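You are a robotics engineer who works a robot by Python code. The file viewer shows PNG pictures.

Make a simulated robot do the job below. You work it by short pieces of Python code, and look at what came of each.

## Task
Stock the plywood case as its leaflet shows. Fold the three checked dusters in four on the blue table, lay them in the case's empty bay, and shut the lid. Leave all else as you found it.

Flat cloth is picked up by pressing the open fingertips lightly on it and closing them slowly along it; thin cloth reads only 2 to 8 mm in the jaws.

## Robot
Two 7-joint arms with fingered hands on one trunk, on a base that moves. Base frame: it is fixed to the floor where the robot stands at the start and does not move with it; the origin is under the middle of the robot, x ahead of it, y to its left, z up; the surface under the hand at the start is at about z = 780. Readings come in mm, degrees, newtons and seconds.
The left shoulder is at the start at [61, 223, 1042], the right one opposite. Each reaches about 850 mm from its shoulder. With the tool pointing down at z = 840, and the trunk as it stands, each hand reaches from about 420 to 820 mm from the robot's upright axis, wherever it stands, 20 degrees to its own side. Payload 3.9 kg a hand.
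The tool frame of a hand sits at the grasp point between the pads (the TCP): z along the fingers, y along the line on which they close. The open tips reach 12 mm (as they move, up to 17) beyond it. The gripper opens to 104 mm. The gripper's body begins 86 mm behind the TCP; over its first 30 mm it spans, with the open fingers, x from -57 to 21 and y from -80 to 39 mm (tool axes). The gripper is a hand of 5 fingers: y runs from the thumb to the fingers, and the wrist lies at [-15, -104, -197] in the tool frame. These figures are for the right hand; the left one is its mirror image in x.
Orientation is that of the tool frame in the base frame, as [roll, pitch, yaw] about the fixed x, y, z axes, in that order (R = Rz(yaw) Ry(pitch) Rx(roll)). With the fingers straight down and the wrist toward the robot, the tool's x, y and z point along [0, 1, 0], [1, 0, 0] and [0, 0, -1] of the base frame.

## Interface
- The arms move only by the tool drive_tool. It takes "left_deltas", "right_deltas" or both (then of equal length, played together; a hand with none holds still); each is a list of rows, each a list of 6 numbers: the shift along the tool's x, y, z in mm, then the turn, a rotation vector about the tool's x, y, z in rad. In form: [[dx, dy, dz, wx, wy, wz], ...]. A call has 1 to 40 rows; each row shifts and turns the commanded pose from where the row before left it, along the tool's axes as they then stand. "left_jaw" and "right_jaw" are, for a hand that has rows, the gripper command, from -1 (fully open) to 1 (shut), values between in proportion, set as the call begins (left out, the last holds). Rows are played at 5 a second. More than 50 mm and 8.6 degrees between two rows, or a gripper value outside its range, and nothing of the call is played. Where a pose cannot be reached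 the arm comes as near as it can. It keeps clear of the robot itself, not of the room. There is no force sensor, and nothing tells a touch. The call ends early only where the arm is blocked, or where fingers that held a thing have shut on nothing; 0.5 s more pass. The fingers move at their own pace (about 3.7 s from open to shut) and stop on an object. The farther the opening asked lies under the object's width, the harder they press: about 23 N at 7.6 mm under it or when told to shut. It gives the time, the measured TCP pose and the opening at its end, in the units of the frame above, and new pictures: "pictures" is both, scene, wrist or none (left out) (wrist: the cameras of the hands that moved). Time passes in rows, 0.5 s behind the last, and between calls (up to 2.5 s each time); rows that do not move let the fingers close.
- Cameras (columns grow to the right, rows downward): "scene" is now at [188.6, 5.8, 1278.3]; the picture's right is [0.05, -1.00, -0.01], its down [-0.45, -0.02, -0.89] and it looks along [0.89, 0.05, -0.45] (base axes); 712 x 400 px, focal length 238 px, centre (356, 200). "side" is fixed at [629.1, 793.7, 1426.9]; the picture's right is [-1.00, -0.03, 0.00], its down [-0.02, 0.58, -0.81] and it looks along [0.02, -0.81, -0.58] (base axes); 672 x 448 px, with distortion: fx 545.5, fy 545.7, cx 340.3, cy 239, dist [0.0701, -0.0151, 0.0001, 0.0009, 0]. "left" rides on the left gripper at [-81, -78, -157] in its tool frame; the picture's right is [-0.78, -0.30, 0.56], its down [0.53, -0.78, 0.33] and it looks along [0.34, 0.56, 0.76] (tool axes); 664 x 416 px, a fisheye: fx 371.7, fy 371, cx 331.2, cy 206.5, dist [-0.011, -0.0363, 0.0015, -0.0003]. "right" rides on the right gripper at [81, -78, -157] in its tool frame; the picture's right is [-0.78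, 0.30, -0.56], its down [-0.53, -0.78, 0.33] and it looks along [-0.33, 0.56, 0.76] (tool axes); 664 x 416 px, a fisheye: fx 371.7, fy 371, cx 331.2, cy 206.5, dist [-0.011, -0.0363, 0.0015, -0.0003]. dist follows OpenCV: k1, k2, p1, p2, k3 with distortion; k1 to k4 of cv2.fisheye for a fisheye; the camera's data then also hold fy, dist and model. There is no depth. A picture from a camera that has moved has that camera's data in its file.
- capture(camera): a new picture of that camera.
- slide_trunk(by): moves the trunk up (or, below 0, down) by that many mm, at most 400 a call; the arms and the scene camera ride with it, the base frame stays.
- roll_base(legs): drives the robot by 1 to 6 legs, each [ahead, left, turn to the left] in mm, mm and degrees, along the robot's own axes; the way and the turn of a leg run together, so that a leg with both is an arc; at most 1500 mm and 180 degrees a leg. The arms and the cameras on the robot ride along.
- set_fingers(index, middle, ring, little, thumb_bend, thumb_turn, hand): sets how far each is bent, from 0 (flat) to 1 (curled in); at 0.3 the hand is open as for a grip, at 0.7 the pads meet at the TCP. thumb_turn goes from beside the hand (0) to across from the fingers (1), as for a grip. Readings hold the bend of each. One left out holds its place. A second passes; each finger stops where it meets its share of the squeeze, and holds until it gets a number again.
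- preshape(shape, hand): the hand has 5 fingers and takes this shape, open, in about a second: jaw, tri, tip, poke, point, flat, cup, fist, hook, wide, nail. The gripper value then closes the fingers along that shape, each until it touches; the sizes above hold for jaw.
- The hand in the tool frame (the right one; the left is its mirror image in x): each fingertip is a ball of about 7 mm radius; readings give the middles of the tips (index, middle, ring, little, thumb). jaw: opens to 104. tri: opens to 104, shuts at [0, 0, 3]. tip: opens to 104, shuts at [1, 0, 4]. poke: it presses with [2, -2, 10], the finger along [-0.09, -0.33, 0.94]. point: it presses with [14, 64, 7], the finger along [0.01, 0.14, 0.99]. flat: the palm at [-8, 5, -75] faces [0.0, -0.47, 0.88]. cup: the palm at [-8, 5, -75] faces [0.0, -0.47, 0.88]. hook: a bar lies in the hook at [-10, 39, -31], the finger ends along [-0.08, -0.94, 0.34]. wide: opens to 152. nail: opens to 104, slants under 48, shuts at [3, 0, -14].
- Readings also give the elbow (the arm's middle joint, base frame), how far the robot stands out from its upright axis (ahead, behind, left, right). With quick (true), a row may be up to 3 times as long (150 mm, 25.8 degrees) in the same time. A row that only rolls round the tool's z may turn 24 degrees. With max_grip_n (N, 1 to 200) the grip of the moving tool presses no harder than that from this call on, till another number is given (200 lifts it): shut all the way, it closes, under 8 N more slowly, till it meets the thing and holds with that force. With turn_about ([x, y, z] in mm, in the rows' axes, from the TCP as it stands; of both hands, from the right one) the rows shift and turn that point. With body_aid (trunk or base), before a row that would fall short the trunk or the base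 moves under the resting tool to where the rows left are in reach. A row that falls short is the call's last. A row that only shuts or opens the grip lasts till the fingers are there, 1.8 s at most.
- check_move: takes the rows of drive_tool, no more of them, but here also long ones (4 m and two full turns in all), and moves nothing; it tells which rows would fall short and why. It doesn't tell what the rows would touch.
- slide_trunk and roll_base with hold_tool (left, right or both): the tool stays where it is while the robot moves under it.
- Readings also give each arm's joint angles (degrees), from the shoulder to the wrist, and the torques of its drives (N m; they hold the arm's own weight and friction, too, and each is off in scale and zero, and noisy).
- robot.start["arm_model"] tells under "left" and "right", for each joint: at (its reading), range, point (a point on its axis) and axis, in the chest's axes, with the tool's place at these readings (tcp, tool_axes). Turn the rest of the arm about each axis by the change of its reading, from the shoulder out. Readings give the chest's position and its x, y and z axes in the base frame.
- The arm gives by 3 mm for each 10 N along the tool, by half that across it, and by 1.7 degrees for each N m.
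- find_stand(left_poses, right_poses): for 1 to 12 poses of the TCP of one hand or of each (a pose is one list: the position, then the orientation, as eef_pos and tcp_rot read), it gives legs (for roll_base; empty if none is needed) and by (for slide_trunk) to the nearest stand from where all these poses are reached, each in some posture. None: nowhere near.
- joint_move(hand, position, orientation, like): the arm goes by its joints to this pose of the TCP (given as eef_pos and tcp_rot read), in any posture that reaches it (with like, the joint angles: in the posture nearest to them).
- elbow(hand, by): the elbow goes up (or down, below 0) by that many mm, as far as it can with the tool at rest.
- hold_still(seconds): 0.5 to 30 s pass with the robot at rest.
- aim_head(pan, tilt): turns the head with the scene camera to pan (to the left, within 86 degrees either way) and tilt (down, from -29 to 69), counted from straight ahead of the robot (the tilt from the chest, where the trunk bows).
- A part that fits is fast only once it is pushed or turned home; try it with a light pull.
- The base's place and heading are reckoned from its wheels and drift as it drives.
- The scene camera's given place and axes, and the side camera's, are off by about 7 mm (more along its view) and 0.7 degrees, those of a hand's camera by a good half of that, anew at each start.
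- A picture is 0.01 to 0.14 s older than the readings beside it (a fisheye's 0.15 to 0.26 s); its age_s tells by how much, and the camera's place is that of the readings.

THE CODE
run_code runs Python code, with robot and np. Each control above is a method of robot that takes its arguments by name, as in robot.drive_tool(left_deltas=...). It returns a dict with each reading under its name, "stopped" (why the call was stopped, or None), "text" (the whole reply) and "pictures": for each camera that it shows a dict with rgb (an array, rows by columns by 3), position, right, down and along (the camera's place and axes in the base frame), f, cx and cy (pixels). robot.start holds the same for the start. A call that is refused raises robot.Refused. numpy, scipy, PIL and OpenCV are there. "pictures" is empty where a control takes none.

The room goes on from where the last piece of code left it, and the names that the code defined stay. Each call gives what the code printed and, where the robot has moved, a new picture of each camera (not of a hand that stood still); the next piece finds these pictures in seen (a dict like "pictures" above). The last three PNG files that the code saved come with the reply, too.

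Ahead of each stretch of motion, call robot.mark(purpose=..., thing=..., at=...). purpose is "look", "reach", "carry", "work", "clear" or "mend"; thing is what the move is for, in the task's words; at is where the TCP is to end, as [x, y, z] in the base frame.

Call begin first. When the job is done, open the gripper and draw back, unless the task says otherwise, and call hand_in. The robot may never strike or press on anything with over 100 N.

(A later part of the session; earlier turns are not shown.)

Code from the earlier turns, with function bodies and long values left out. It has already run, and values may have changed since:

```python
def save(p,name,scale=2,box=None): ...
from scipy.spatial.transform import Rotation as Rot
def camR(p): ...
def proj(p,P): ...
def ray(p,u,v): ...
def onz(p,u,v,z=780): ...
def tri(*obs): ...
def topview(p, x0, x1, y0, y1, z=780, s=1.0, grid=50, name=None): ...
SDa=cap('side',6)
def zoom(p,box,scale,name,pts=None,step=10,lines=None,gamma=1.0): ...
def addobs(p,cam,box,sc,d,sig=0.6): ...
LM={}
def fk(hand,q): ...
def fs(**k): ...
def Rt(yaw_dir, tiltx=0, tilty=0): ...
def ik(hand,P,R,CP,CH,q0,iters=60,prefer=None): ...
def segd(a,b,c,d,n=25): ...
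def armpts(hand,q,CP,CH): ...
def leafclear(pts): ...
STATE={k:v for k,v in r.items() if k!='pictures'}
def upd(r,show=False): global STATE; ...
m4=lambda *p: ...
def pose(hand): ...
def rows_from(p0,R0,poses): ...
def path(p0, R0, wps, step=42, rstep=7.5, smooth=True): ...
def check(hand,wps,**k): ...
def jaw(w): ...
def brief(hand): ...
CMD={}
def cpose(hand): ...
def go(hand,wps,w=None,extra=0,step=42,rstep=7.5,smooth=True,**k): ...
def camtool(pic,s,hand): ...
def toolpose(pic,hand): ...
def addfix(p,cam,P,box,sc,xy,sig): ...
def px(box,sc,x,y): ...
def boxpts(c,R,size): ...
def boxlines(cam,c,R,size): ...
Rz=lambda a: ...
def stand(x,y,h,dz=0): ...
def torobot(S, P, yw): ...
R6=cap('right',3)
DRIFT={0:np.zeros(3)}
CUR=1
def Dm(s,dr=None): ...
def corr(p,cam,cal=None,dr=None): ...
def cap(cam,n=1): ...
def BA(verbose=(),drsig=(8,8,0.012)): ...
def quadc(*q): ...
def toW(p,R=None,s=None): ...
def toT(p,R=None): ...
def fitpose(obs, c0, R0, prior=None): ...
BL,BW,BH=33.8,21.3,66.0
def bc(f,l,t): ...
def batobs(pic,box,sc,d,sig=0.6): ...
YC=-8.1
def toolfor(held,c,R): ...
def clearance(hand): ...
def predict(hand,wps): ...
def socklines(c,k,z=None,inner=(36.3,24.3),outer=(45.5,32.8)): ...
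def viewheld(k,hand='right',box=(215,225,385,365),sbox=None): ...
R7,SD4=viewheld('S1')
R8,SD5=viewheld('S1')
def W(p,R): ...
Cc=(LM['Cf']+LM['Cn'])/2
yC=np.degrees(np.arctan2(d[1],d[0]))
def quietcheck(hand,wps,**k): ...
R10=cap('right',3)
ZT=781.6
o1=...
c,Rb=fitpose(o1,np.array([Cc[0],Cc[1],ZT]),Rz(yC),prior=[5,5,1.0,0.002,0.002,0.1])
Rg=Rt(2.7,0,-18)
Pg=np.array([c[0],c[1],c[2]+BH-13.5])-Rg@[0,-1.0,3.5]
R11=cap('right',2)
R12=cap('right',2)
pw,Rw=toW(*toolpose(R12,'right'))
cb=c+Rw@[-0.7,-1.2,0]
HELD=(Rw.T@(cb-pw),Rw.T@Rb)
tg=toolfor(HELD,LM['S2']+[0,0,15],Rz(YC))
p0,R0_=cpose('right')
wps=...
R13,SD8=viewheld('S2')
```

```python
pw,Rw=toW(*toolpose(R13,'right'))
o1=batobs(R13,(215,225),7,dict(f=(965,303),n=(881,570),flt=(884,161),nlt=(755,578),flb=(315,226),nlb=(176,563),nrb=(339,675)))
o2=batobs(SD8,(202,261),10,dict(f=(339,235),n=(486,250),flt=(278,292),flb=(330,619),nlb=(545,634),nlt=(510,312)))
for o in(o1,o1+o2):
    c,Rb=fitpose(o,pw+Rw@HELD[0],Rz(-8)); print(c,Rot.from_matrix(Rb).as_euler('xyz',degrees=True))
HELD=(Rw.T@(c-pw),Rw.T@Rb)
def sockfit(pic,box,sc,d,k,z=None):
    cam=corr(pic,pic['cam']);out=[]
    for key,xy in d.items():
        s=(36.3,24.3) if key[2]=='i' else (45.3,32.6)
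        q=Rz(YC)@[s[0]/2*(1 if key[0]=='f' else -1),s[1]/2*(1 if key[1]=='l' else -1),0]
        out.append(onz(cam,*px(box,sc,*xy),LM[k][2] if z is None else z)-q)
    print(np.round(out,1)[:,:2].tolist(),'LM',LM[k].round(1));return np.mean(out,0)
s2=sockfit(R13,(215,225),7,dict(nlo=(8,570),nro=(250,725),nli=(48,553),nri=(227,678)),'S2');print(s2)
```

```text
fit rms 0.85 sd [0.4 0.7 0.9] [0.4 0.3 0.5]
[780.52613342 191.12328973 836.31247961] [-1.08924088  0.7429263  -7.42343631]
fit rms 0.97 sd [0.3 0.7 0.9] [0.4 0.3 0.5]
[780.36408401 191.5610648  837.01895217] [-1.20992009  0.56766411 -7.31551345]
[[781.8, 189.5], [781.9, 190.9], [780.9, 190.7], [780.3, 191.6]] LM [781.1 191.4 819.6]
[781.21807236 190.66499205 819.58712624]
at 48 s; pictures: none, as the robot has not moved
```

```python
def comp(hand,tg):
    pc,Rc=cpose(hand);pm,Rm=pose(hand)
    return tg[0]-(pm-pc),Rc@Rm.T@tg[1]
t1=comp('right',toolfor(HELD,[781.2,191.2,825],Rz(YC)@Rot.from_euler('x',-0.3,degrees=True).as_matrix()))
go('right',[(t1[0],t1[1],6),(t1[0]-[0,0,12],t1[1],5),(t1[0]-[0,0,30],t1[1],8)],smooth=False,extra=2)
R14,SD9=viewheld('S2')
```

```text
clock: 50.5
left_eef_pos: [511.6, 482.2, 1273.0]
left_tcp_rot: [-179.8, 0.2, 108.1]
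left_grip_width: 103.6
left_shape: jaw
left_bend: [0.3, 0.3, 0.3, 0.3, 0.3, 0.97]
left_fingertips: [[-6.1, 57.6, 2.0], [10.9, 59.1, 4.9], [28.2, 59.8, -0.6], [42.5, 56.7, -19.1], [-0.1, -58.5, 1.1]]
left_joint angles: [101.0, 41.6, -54.5, 104.5, 74.3, -110.6, 53.9]
left_joint torques: [14.39, -1.63, 5.77, -1.28, -0.73, 0.61, 0.02]
left_elbow: [258.0, 643.0, 1280.0]
right_eef_pos: [782.9, 189.3, 851.7]
right_tcp_rot: [179.3, 16.9, 80.5]
right_grip_width: 29.8
right_shape: tri
right_bend: [0.58, 0.67, 1.0, 1.0, 0
right t 50.5 [782.9, 189.3, 851.7] [179.3, 16.9, 80.5] w 29.8 q [71.8, 11.9, -89.3, 54.5, -144.7, 81.4, -105.9] elb [530.0, -4.0, 1118.0] chest [116.4, 148.2, 1223.2]
  rows 9 err [-0.3  2.9  3.8] [-0.1  0.2  0. ]
bottom at [780.2 194.6 798. ] [-0.2 -0.  -8.2]
(np.int64(202), np.int64(261))
at 51 s; pictures: scene, right, side, a.png, b.png
```

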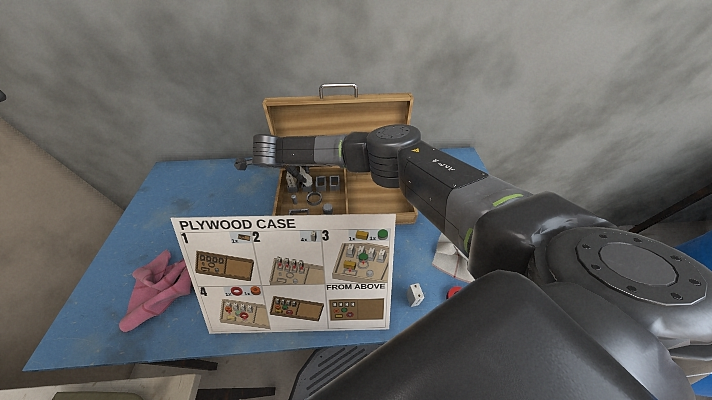

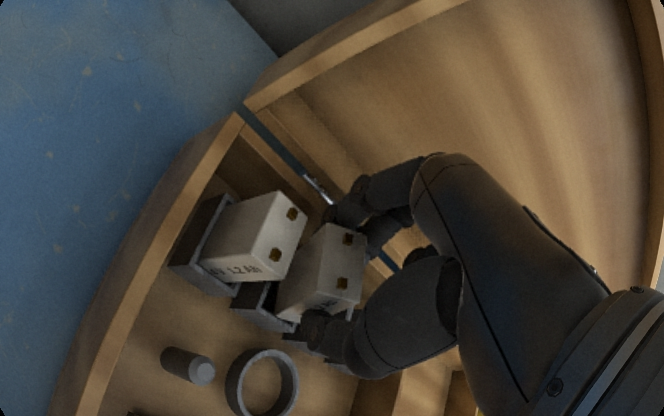

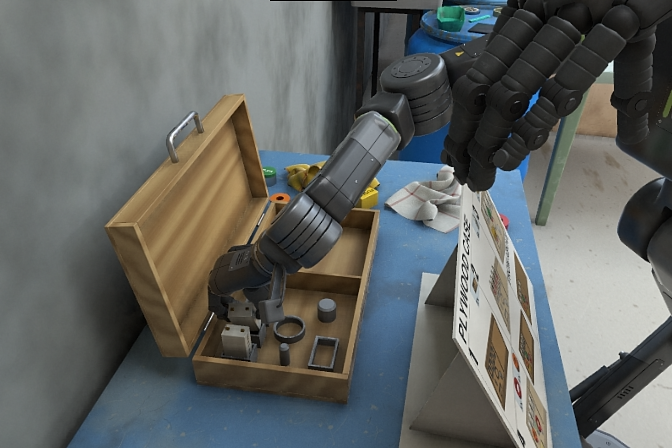

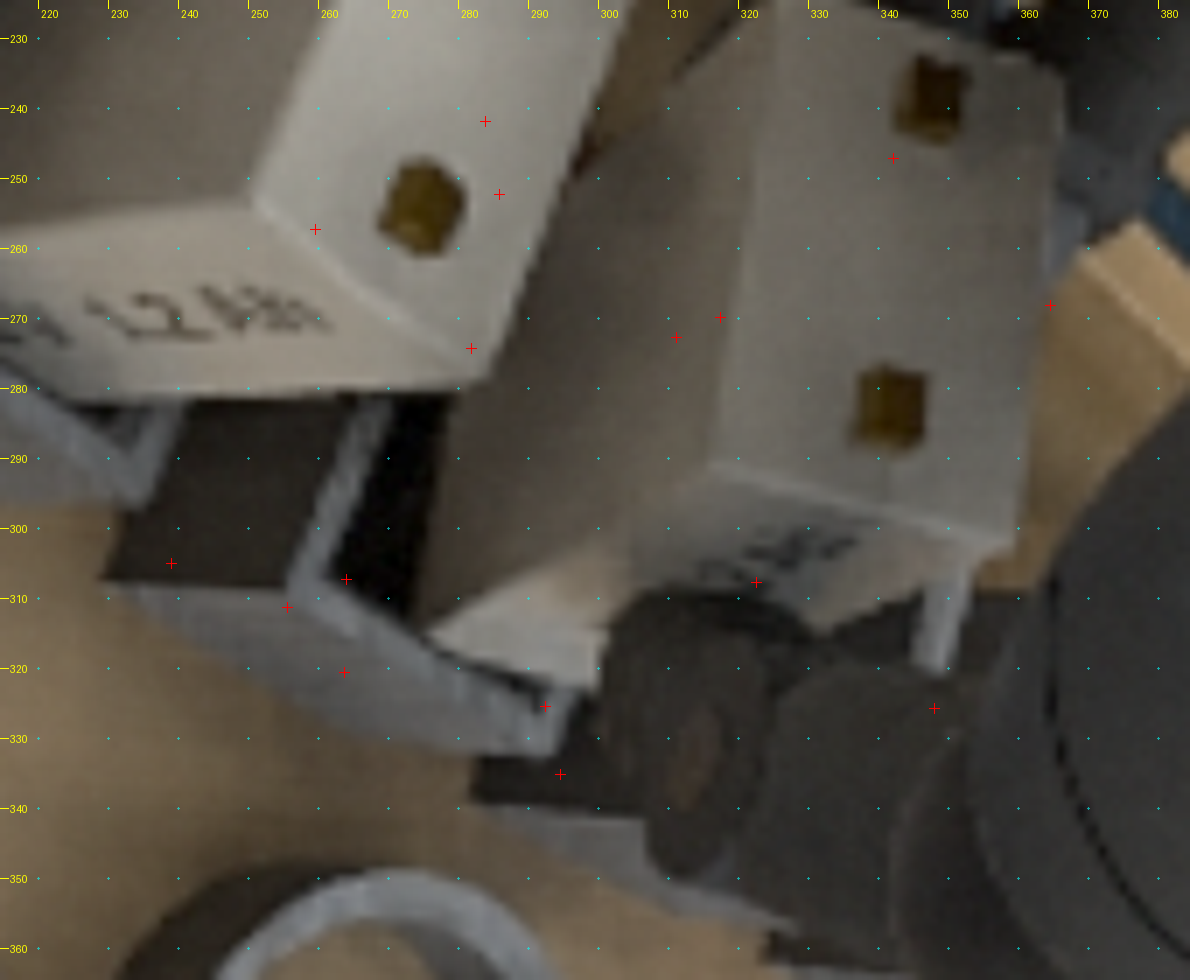

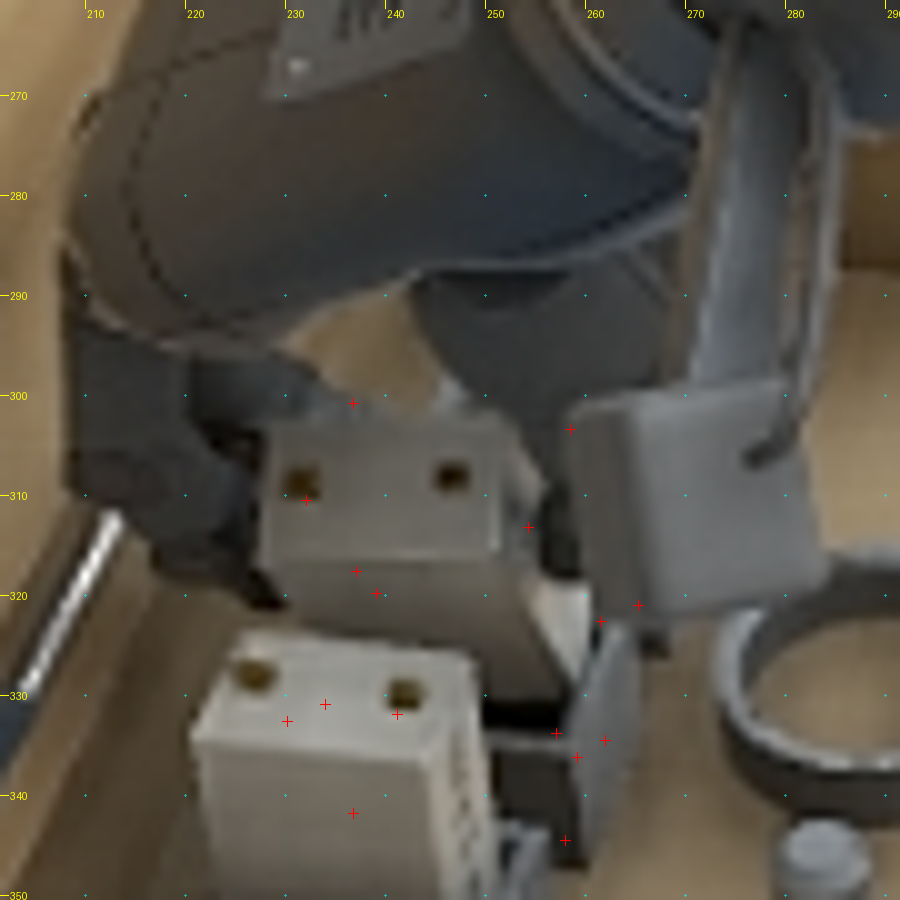

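```python
print(STATE['right_fingertips'],STATE['right_bend'])
zoom(R14,(255,185,395,345),7,'a.png',gamma=0.6)
pw,Rw=toW(*toolpose(R14,'right'))
o1=batobs(R14,(215,225),7,dict(f=(930,99),n=(889,409),nlt=(709,465),nrt=(1012,547),frt=(1066,72),nlb=(425,634)))
o2=batobs(SD9,(202,261),10,dict(f=(301,484),n=(451,477),flt=(259,558),nlt=(496,553),nrt=(507,412)))
c,Rb=fitpose(o1+o2,pw+Rw@HELD[0],Rz(-8)); print(c,Rot.from_matrix(Rb).as_euler('xyz',degrees=True))
print('tips in battery frame',((pw+np.array(STATE['right_fingertips'])@Rw.T-c)@Rb).round(1))
print('corners in socket frame',((boxpts(c+Rb@[0,0,BH/2],Rb,[BL,BW,BH])-LM['S2'])@Rz(YC)).round(1))
```

```text
[[11.7, 21.8, 4.0], [-9.8, 13.7, 1.0], [-24.7, -3.8, -64.9], [-36.7, -4.8, -70.8], [-0.4, -20.8, 1.5]] [0.58, 0.67, 1.0, 1.0, 0.57, 1.0]
fit rms 1.12 sd [0.5 0.7 0.8] [0.4 0.3 0.5]
[781.90603439 182.84005041 817.67348742] [-27.74975445   3.66225607   0.80562147]
tips in battery frame [[ 22.5   1.4  33. ]
 [ 10.5 -18.4  31.9]
 [-10.8 -42.   94. ]
 [-14.2 -54.5  97.5]
 [-21.6  -2.8  33.7]]
corners in socket frame [[-12.9 -20.3   4.1]
 [-14.   10.7  62.4]
 [-16.4  -1.7  -5.8]
 [-17.5  29.2  52.5]
 [ 20.4 -15.    2. ]
 [ 19.4  15.9  60.2]
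 [ 16.9   3.5  -7.9]
 [ 15.8  34.4  50.3]]
at 51 s; pictures: a.png
```

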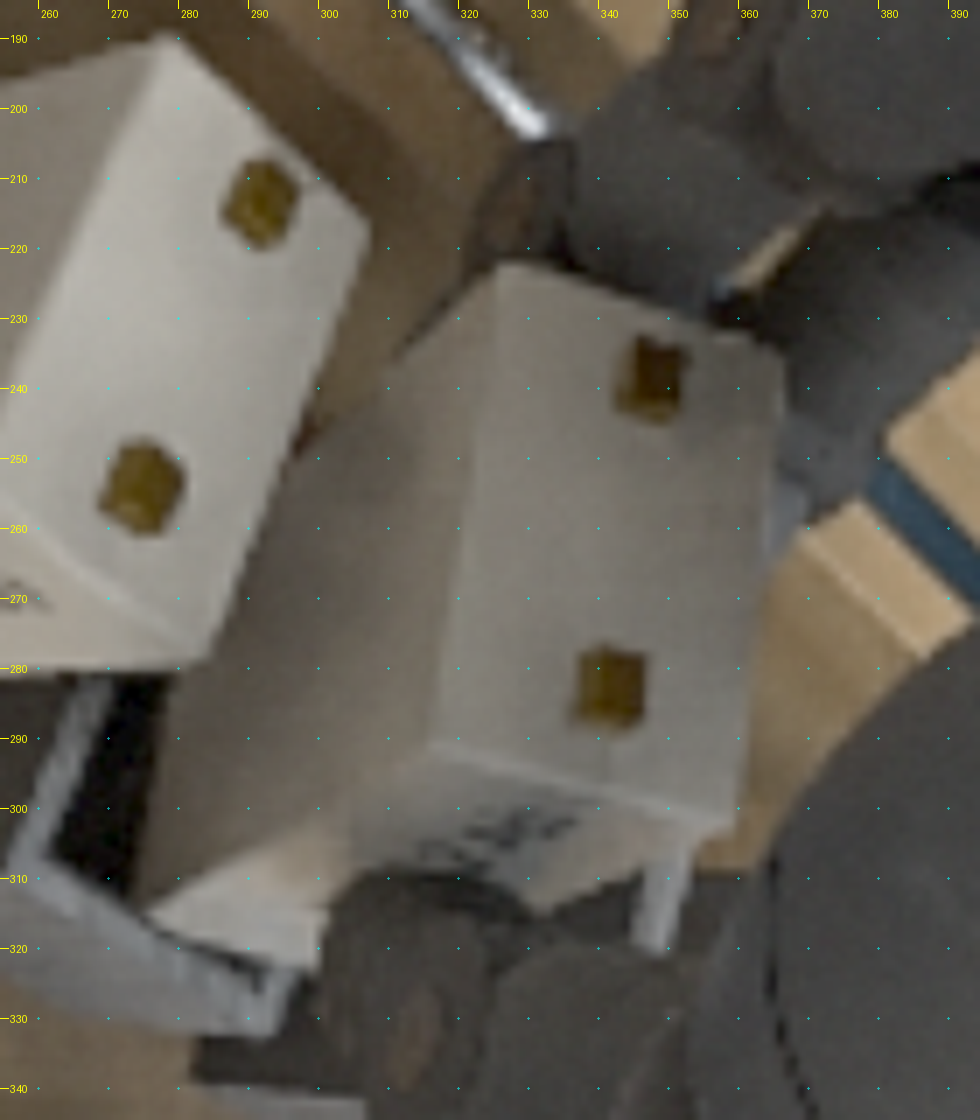

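```python
HELD=(Rw.T@(c-pw),Rw.T@Rb)
tg=toolfor(HELD,LM['S2']+[0,0.5,14],Rz(YC))
robot.mark(purpose="mend", thing="second battery", at=[float(v) for v in tg[0]])
p0,R0_=pose('right');CMD.clear()
wps=[(p0+[0,0,16],R0_,8),(tg[0],tg[1],10)]
print(quietcheck('right',wps));predict('right',wps)
go('right',wps,extra=2,smooth=False,rstep=6)
print(STATE['right_fingertips'],clearance('right'))
R15,SD10=viewheld('S2',box=(235,205,405,365))
```

```text
every row is in reach
[(True, 99), (True, 102), (True, 108), (True, 115), (True, 123), (True, 126)] [  66.   28.  -80.   76. -147.   72.  -83.] [ 526.  -96. 1105.]
clock: 52.9
left_eef_pos: [512.5, 481.1, 1273.0]
left_tcp_rot: [-179.7, 0.2, 108.1]
left_grip_width: 103.6
left_shape: jaw
left_bend: [0.3, 0.3, 0.3, 0.3, 0.3, 0.97]
left_fingertips: [[-6.1, 57.6, 2.0], [10.9, 59.1, 4.9], [28.2, 59.8, -0.6], [42.5, 56.7, -19.1], [-0.1, -58.5, 1.1]]
left_joint angles: [101.0, 41.7, -54.4, 104.6, 74.4, -110.6, 53.9]
left_joint torques: [14.52, -1.07, 5.77, -1.06, -0.69, 0.59, 0.09]
left_elbow: [257.0, 643.0, 1280.0]
right_eef_pos: [780.7, 177.4, 865.3]
right_tcp_rot: [-179.0, -10.7, 70.9]
right_grip_width: 25.6
right_shape: tri
right_bend: [0.57, 0.7, 1.0, 1.0, 
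right t 52.9 [780.7, 177.4, 865.3] [-179.0, -10.7, 70.9] w 25.6 q [66.7, 29.0, -80.9, 76.7, -146.7, 72.0, -83.5] elb [525.0, -104.0, 1106.0] chest [117.8, 146.9, 1223.2]
  rows 9 err [ 1.4 -4.1 -3.3] [ 0.2 -0.3 -0.1]
[[10.7, 23.4, 3.7], [-9.2, 11.0, -0.1], [-24.7, -3.8, -64.9], [-36.7, -4.8, -70.8], [0.4, -21.2, 2.3]] 129
bottom at [782.6 187.7 830.4] [-0.3  0.2 -7.9]
(np.int64(202), np.int64(261))
at 53 s; pictures: scene, right, side, a.png, b.png
```

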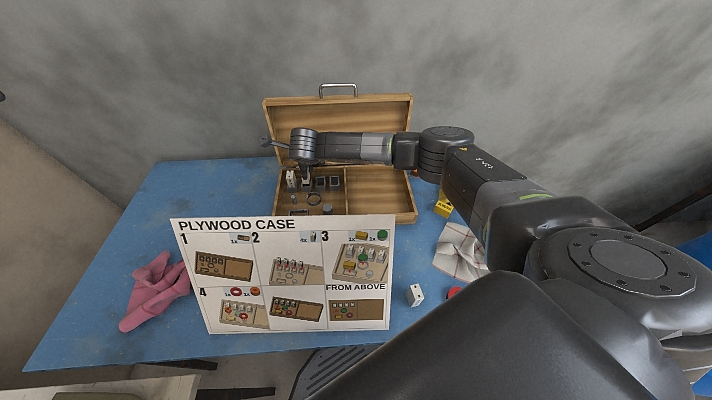

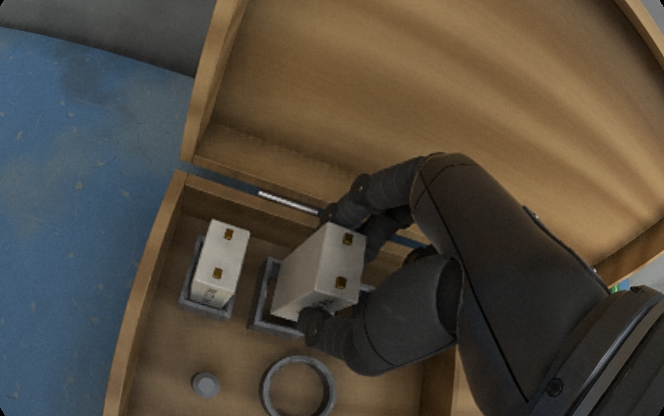

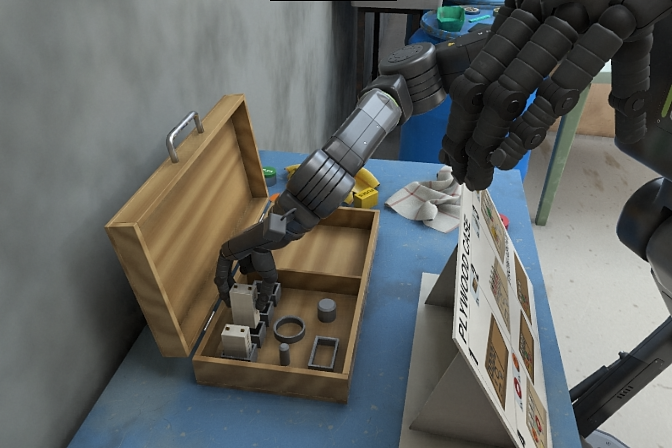

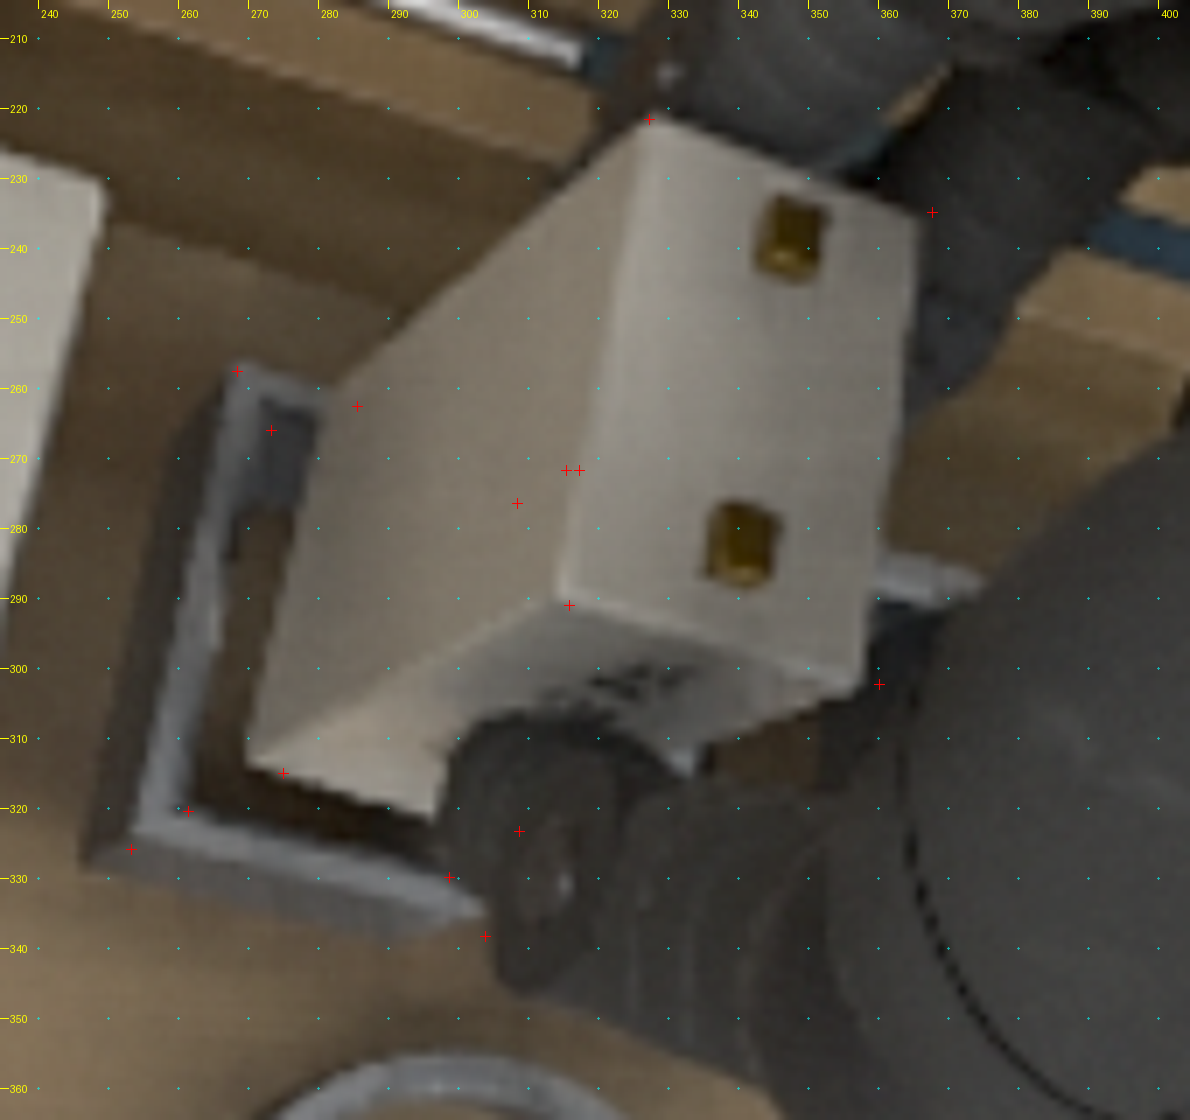

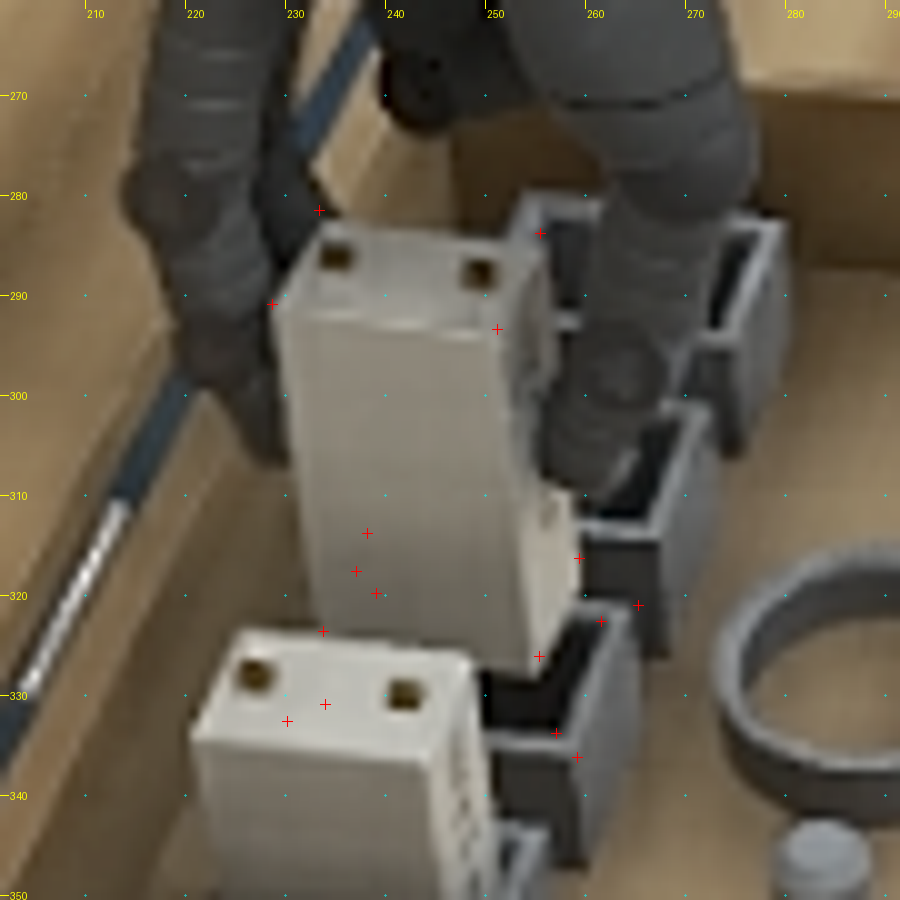

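```python
def go(hand,wps,w=None,extra=0,step=42,rstep=7.5,smooth=True,quiet=False,**k):
    p0,R0=cpose(hand); ps=path(p0,R0,wps,step,rstep,smooth); rows=rows_from(p0,R0,ps)+[[0.]*6]*extra
    a={hand+'_deltas':rows}
    if w is not None: a[hand+'_jaw']=jaw(w)
    r=upd(robot.drive_tool(**a,**k))
    p,R=pose(hand); e=p-ps[-1][0]
    if r.get('stopped') or np.linalg.norm(e)>15: CMD.pop(hand,None); print('!!',[l for l in r['text'].split('\n') if not l.startswith(('left_','right_'))])
    else: CMD[hand]=ps[-1]
    print(hand,'t',STATE['clock'],'W',toW(p).round(1),STATE[hand+'_tcp_rot'],'w',STATE[hand+'_grip_width'],'rows',len(rows),'err',e.round(1),np.degrees(Rot.from_matrix(ps[-1][1].T@R).as_rotvec()).round(1),'q',np.round(STATE[hand+'_joint angles']).astype(int))
    return r
B7=(215,225)
addobs(R6,'right',(100,140),5.5,dict(S2flo=(886,433),S2nro=(938,717),S2nlo=(787,628),S1flo=(679,289),S1nro=(718,587),S1nlo=(563,485)),0.7)
addobs(R7,'right',B7,7,dict(S1flo=(332,268),S1nlo=(173,688),S1nro=(463,815),h7f=(909,286),h7n=(831,554)),0.7)
addobs(R8,'right',B7,7,dict(S1flo=(432,233),S1nlo=(266,688),h8f=(909,286),h8n=(831,554)),0.7)
addobs(SD4,'side',(193,284),10,dict(h7f=(320,260),h7n=(473,276)),0.4);addobs(SD5,'side',(193,284),10,dict(h8f=(337,363),h8n=(489,381)),0.4)
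addobs(R13,'right',B7,7,dict(S2nlo=(8,570),S2nro=(250,725),b1n=(67,243),h13f=(965,303),h13n=(881,570)),0.7)
addobs(SD8,'side',(202,261),10,dict(h13f=(339,235),h13n=(486,250),b1f=(254,676),b1n=(404,693)),0.4)
addobs(R14,'right',B7,7,dict(S2nlo=(287,592),S2nro=(551,756),b1n=(422,205),h14f=(930,99),h14n=(889,409)),0.7);addobs(R14,'right',(255,185),7,dict(b1f=(260,203)),0.7)
addobs(SD9,'side',(202,261),10,dict(h14f=(301,484),h14n=(451,477)),0.4)
addobs(R15,'right',(235,205),7,dict(S2flo=(229,357),S2nlo=(132,833),h15f=(790,238),h15n=(742,543)),0.7)
addobs(SD10,'side',(202,261),10,dict(h15f=(336,256),h15n=(480,273)),0.4)
addobs(SDa,'side',(180,255),7,dict(S1flo=(284,713),S1nlo=(492,738),S1nro=(535,622),S2flo=(358,546),S2nlo=(555,569),S2nro=(596,467)),0.6)
def blob(pic,u,v,r=7,kind='gold'):
    u0,v0=int(round(u)),int(round(v));a=pic['rgb'][v0-r:v0+r+1,u0-r:u0+r+1].astype(float)
    w=a[...,2];w=np.clip(np.percentile(w,75)*0.6-w,0,None);yy,xx=np.mgrid[-r:r+1,-r:r+1]
    return (u0+(w*xx).sum()/w.sum()+0.5,v0+(w*yy).sum()/w.sum()+0.5)
addobs(R15,'right',(0,0),1,dict(b1f=blob(R15,229,234,8),b1n=blob(R15,218,273,8)),0.5)
BA(['S1','S2','S3','S4','S1flo','S1nlo','S1nro','S2flo','S2nlo','S2nro','b1f','b1n','h7f','h8f','h13f','h13n','h15f','h15n'])
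```

```text
scene [1.3 0.7 2.7] [ 0.28 -0.21  0.51]
side [0.6 1.7 2.7] [-0.08  0.26 -0.29]
left [-4.2 -2.9  8.1] [-0.69  0.05  0.1 ]
right [-0.7 -5.4 -2.7] [ 0.18  0.08 -0.3 ]
drift [0.6 3.7] 0.26
S1 [788.8 238.1 818.5] [1.  0.8 1.1]
S2 [781.9 191.5 819.4] [1.  0.8 1.1]
S3 [775.8 145.7 818.7] [1.1 0.8 1.1]
S4 [769.2  99.  818.8] [1.1 0.8 1.2]
S1flo [813.9 251.4 818. ] [1.2 1.1 1.8]
S1nlo [768.6 257.3 818.5] [1.  0.9 1.7]
S1nro [765.3 224.4 815.6] [1.  1.2 2.2]
S2flo [807.1 204.7 819.2] [1.1 1.  1.8]
S2nlo [762.4 210.2 819.4] [0.9 0.8 1.1]
S2nro [758.4 176.5 817. ] [0.9 1.4 1.5]
b1f [801.5 236.2 859.9] [0.9 0.7 0.7]
b1n [779.2 239.4 860.7] [0.9 0.7 0.7]
h7f [800.6 235.3 895.4] [1.2 1.6 2. ]
h8f [800.3 236.6 877.1] [1.2 1.7 2.1]
h13f [793.1 190.  903.4] [1.7 3.6 3. ]
h13n [771.6 191.9 902.6] [2.5 8.  6.7]
h15f [795.3 185.2 895.5] [1.  1.1 1.4]
h15n [773.6 188.8 895.8] [0.9 1.  1.5]
big scene 0 FRb [-1.   1.4]
big side 0 lfR [-1.6 -0.1]
big right 0 An [-1.7 -0. ]
big right 1 S2nlo [-2.1 -1.4]
big right 1 b1n [-1.7 -2.1]
rms 0.61
at 53 s; pictures: none, as the robot has not moved
```

```python
pw,Rw=toW(*toolpose(R15,'right'))
o1=batobs(R15,(235,205),7,dict(f=(790,238),n=(742,543),flt=(649,115),frt=(920,214),nlt=(560,592),nrt=(862,689),flb=(325,393),nlb=(247,765)))
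o2=batobs(SD10,(202,261),10,dict(f=(336,256),n=(480,273),flt=(276,312),nlt=(497,336),nlb=(534,677)))
for o in(o1,o1+o2):
    c,Rb=fitpose(o,pw+Rw@HELD[0],Rz(-8)); print(c,Rot.from_matrix(Rb).as_euler('xyz',degrees=True))
HELD=(Rw.T@(c-pw),Rw.T@Rb)
s2=sockfit(R15,(235,205),7,dict(flo=(229,357),nlo=(132,833),fli=(258,397),nli=(186,808)),'S2');print(s2)
t1=comp('right',toolfor(HELD,[782.2,191.7,824.0],Rz(YC)))
go('right',[(t1[0],t1[1],5)],smooth=False,extra=2)
R16,SD11=viewheld('S2',box=(235,205,405,365))
```

```text
fit rms 0.9 sd [0.4 0.4 0.9] [0.3 0.3 0.4]
[783.12291234 190.80727465 830.77625451] [ 2.11360799  0.66268565 -8.8924306 ]
fit rms 0.95 sd [0.3 0.3 0.6] [0.3 0.3 0.4]
[783.64167189 190.38459094 829.19081999] [ 2.33257171  0.72196378 -8.81802126]
[[782.9, 192.1], [782.8, 191.3], [784.6, 192.6], [781.8, 191.4]] LM [781.9 191.5 819.4]
[783.03239706 191.82725344 819.44573042]
right t 54.1 W [779.3 185.  860.1] [179.8, -8.5, 71.6] w 25.2 rows 4 err [ 0.   0.2 -0.4] [-0.1  0.   0.2] q [  67   27  -82   76 -148   73  -84]
bottom at [782.6 191.9 823.8] [-0.1 -0.1 -8.3]
(np.int64(203), np.int64(261))
at 54 s; pictures: scene, right, side, a.png, b.png
```

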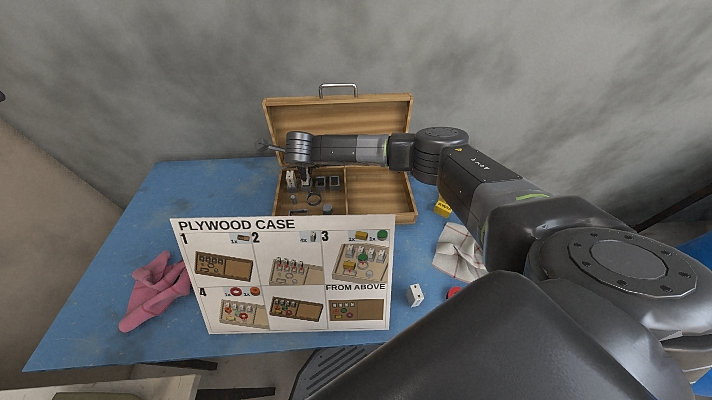

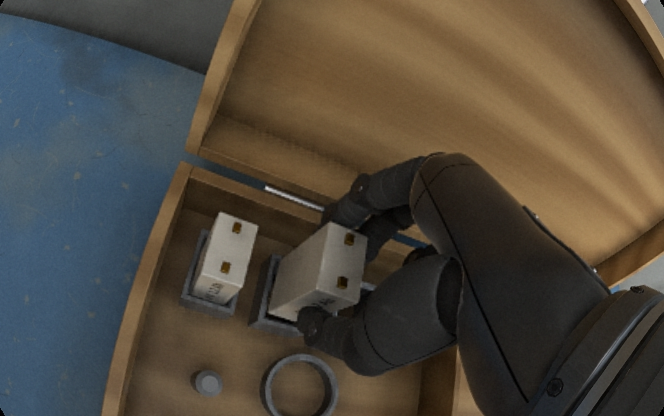

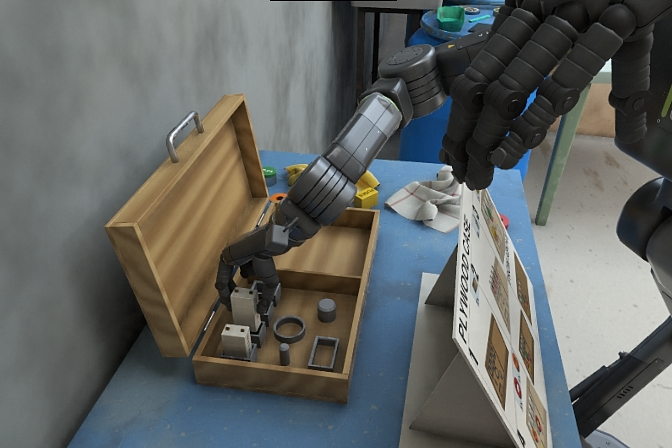

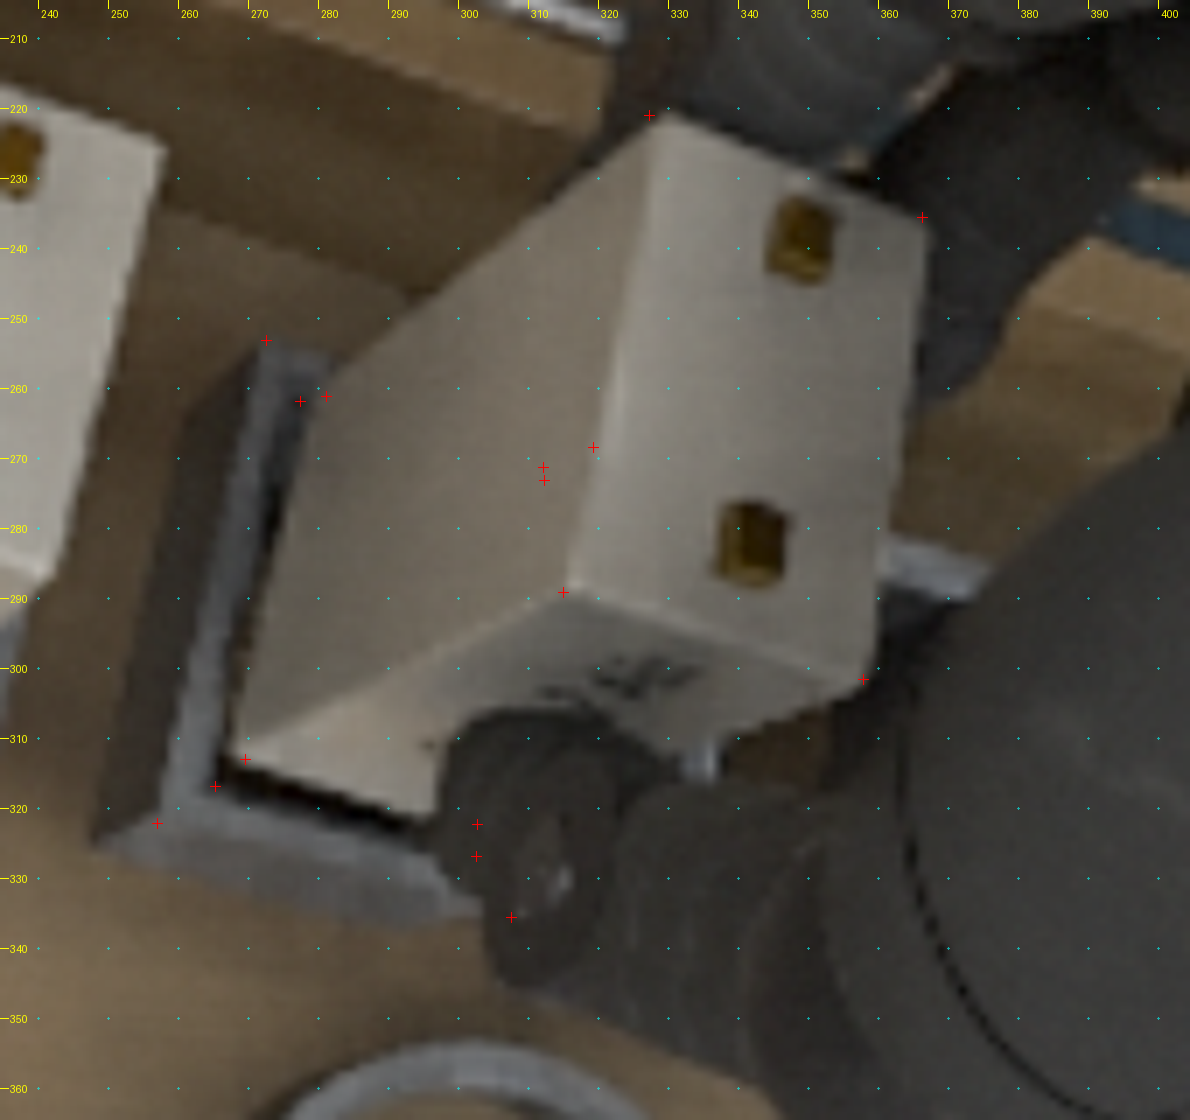

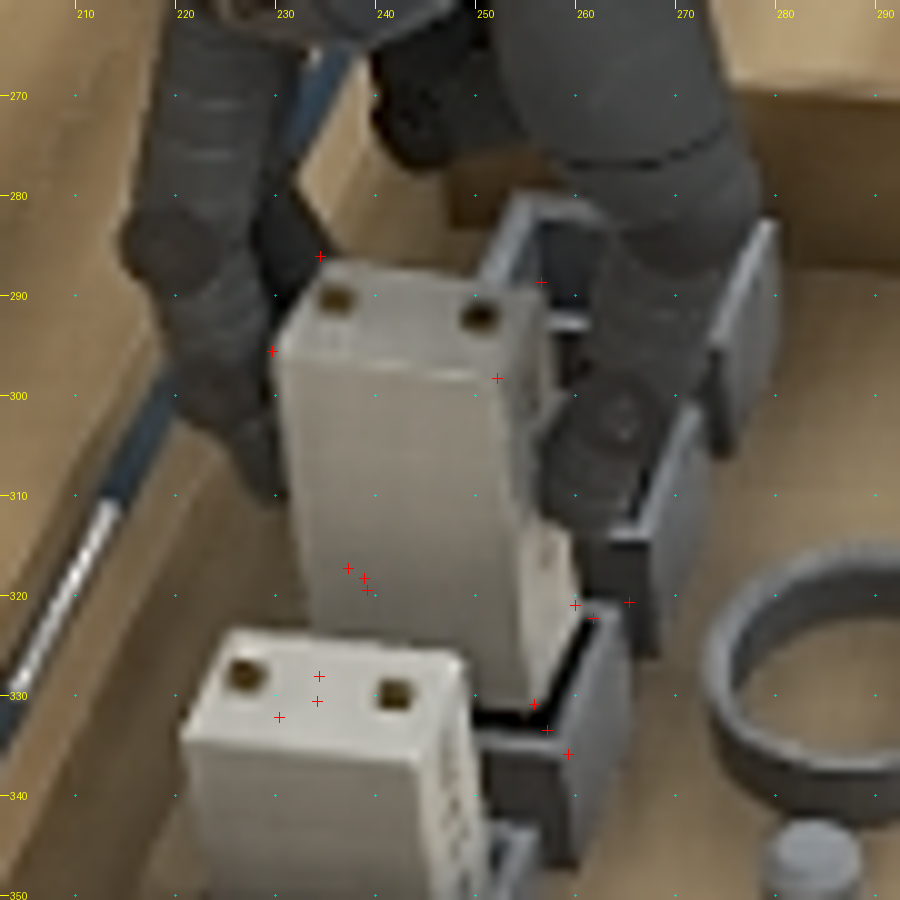

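```python
p0,R0_=cpose('right');dd=np.array([-0.5,-0.9,0])
go('right',[(p0+dd+[0,0,-2],R0_,3),(p0+dd+[0,0,-13],R0_,4)],smooth=False,extra=2)
R17=cap('right',2);zoom(R17,(235,205,405,365),5,'a.png',gamma=0.7)
```

```text
right t 55.6 W [778.3 183.9 846.7] [179.8, -8.5, 71.7] w 26.2 rows 6 err [-0.5  0.  -0.8] [-0.1  0.   0.1] q [  66   27  -83   74 -149   72  -83]
at 56 s; pictures: scene, right, side, a.png
```

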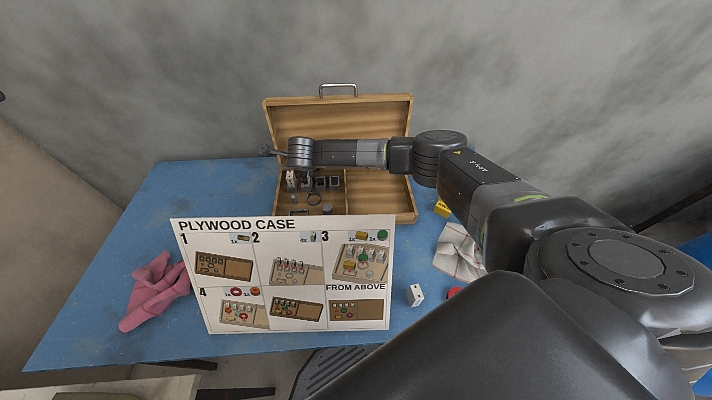

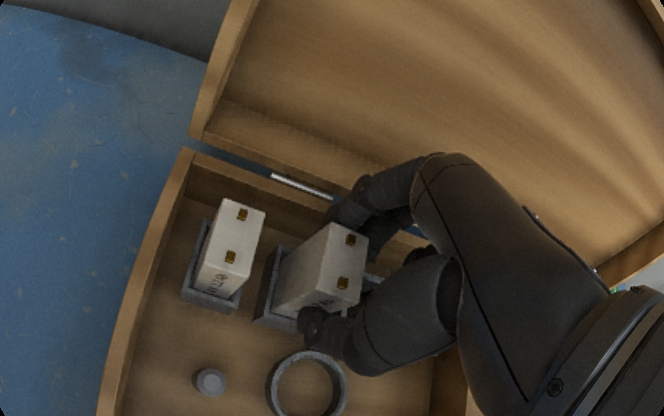

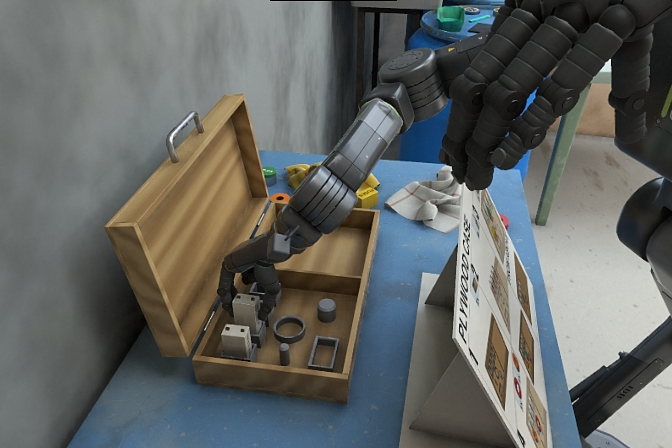

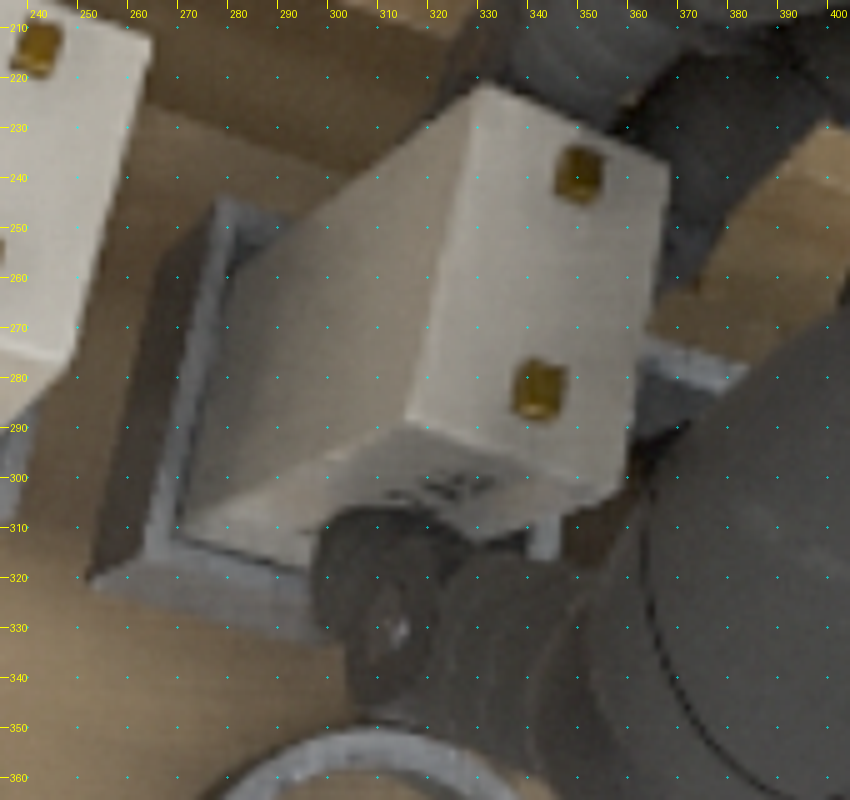

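```python
p0,R0_=cpose('right')
go('right',[(p0+[0.3,0,-12],R0_,6)],smooth=False)
robot.mark(purpose="clear", thing="second battery", at=[700,150,990])
p0,R0_=cpose('right')
go('right',[(p0,R0_)],w=45,extra=2)
go('right',[(p0+[-2,0,45],R0_,15),W([715,165,985],Rt(0))],extra=2,w=50)
R18=cap('right',3);SD12=cap('side',3)
zoom(SD12,(180,255,380,410),5,'a.png',pts=proj(corr(SD12,'side'),[LM['b1f'],LM['b1n'],LM['b1f']+LM['S2']-LM['S1'],LM['b1n']+LM['S2']-LM['S1']]))
```

```text
right t 56.6 W [779.4 184.8 835.1] [179.8, -8.5, 71.7] w 25.6 rows 3 err [ 0.3  0.9 -0.4] [-0.1  0.   0.1] q [  65   26  -83   73 -149   70  -83]
right t 58.8 W [778.5 184.1 835. ] [179.8, -8.5, 71.6] w 44.0 rows 3 err [-0.6  0.2 -0.5] [-0.1  0.   0.2] q [  65   26  -83   73 -149   70  -83]
right t 61.2 W [714.4 165.7 984.5] [-180.0, -0.2, 89.4] w 49.8 rows 8 err [-0.6  0.7 -0.5] [-0.   0.2  0.3] q [  78   38  -80  100 -136   87 -100]
at 61 s; pictures: scene, right, side, a.png
```

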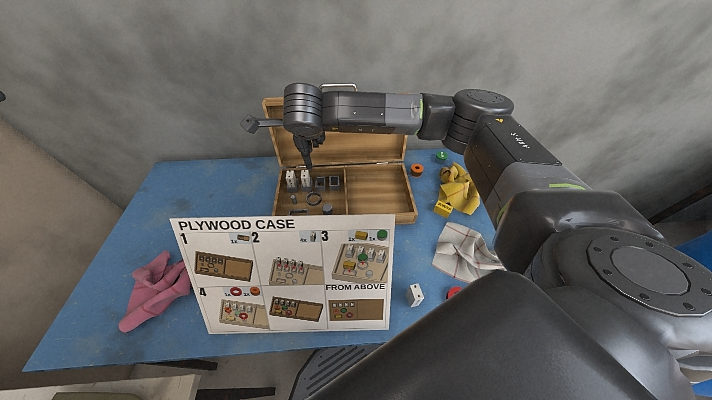

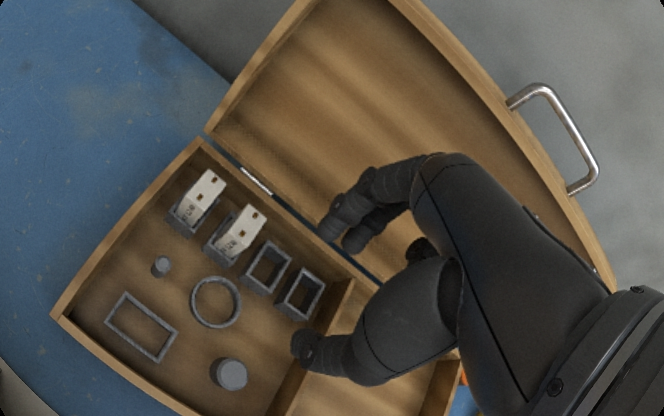

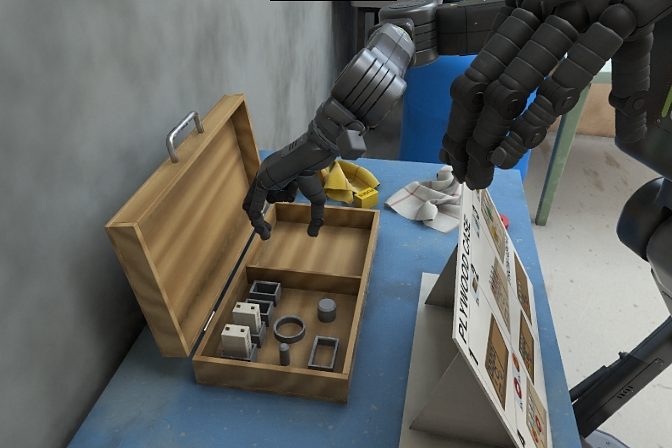

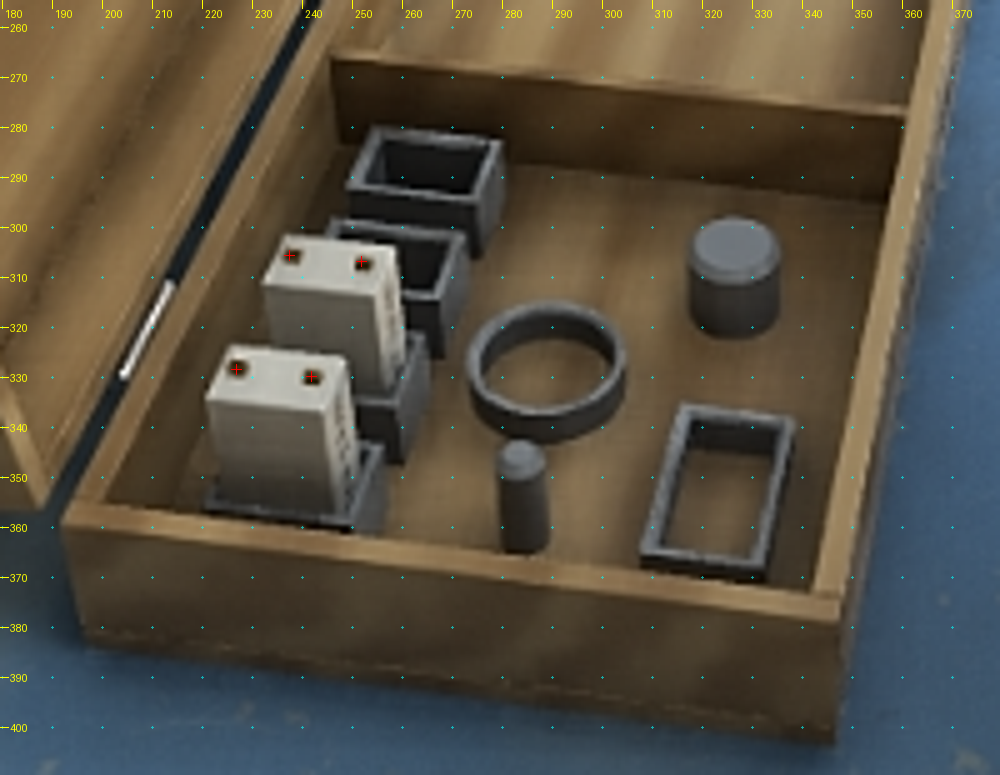

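```python
def newstand():
    global CUR
    DRIFT[CUR+1]=DRIFT[CUR].copy();CUR+=1
def roll(legs,**k):
    off={h:(pose(h)[1].T@(cpose(h)[0]-pose(h)[0]),pose(h)[1].T@cpose(h)[1]) for h in('left','right')}
    r=upd(robot.roll_base(legs=legs,**k));newstand()
    for h in off:
        p,R=pose(h);CMD[h]=(p+R@off[h][0],R@off[h][1])
    print('base',STATE['robot x, y, heading'],'t',STATE['clock'],'R',STATE['right_eef_pos'],'L',STATE['left_eef_pos']);return r
robot.mark(purpose="reach", thing="third battery", at=[358,-35,838])
roll([[-164,-133,-18]])
Bc=(LM['Bf']+LM['Bn'])/2
DRIFT[CUR]=np.zeros(3)
wps=[W([420,-120,950],Rt(-5)),W([Bc[0],Bc[1]-8,905],Rt(1.7)),W([Bc[0],Bc[1],885],Rt(1.7))+(20,)]
print(quietcheck('right',wps))
go('right',wps,w=54,extra=2)
R19=cap('right',3);S9=cap('scene',3)
zoom(R19,(200,200,400,380),5,'a.png',pts=proj(corr(R19,'right'),[LM['Bf'],LM['Bn']]),gamma=0.8)
```

```text
base [-1.6, -4.3, 0.2] t 63.6 R [549.1, -174.7, 984.4] L [456.8, 192.1, 1272.9]
every row is in reach
right t 66.5 W [358.5 -33.9 884.5] [179.7, -0.2, 91.4] w 53.6 rows 10 err [ 0.1  1.9 -0.5] [-0.3  0.2  0.3] q [  65   26  -95  125 -156   95  -84]
at 67 s; pictures: scene, right, left, side, a.png
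```

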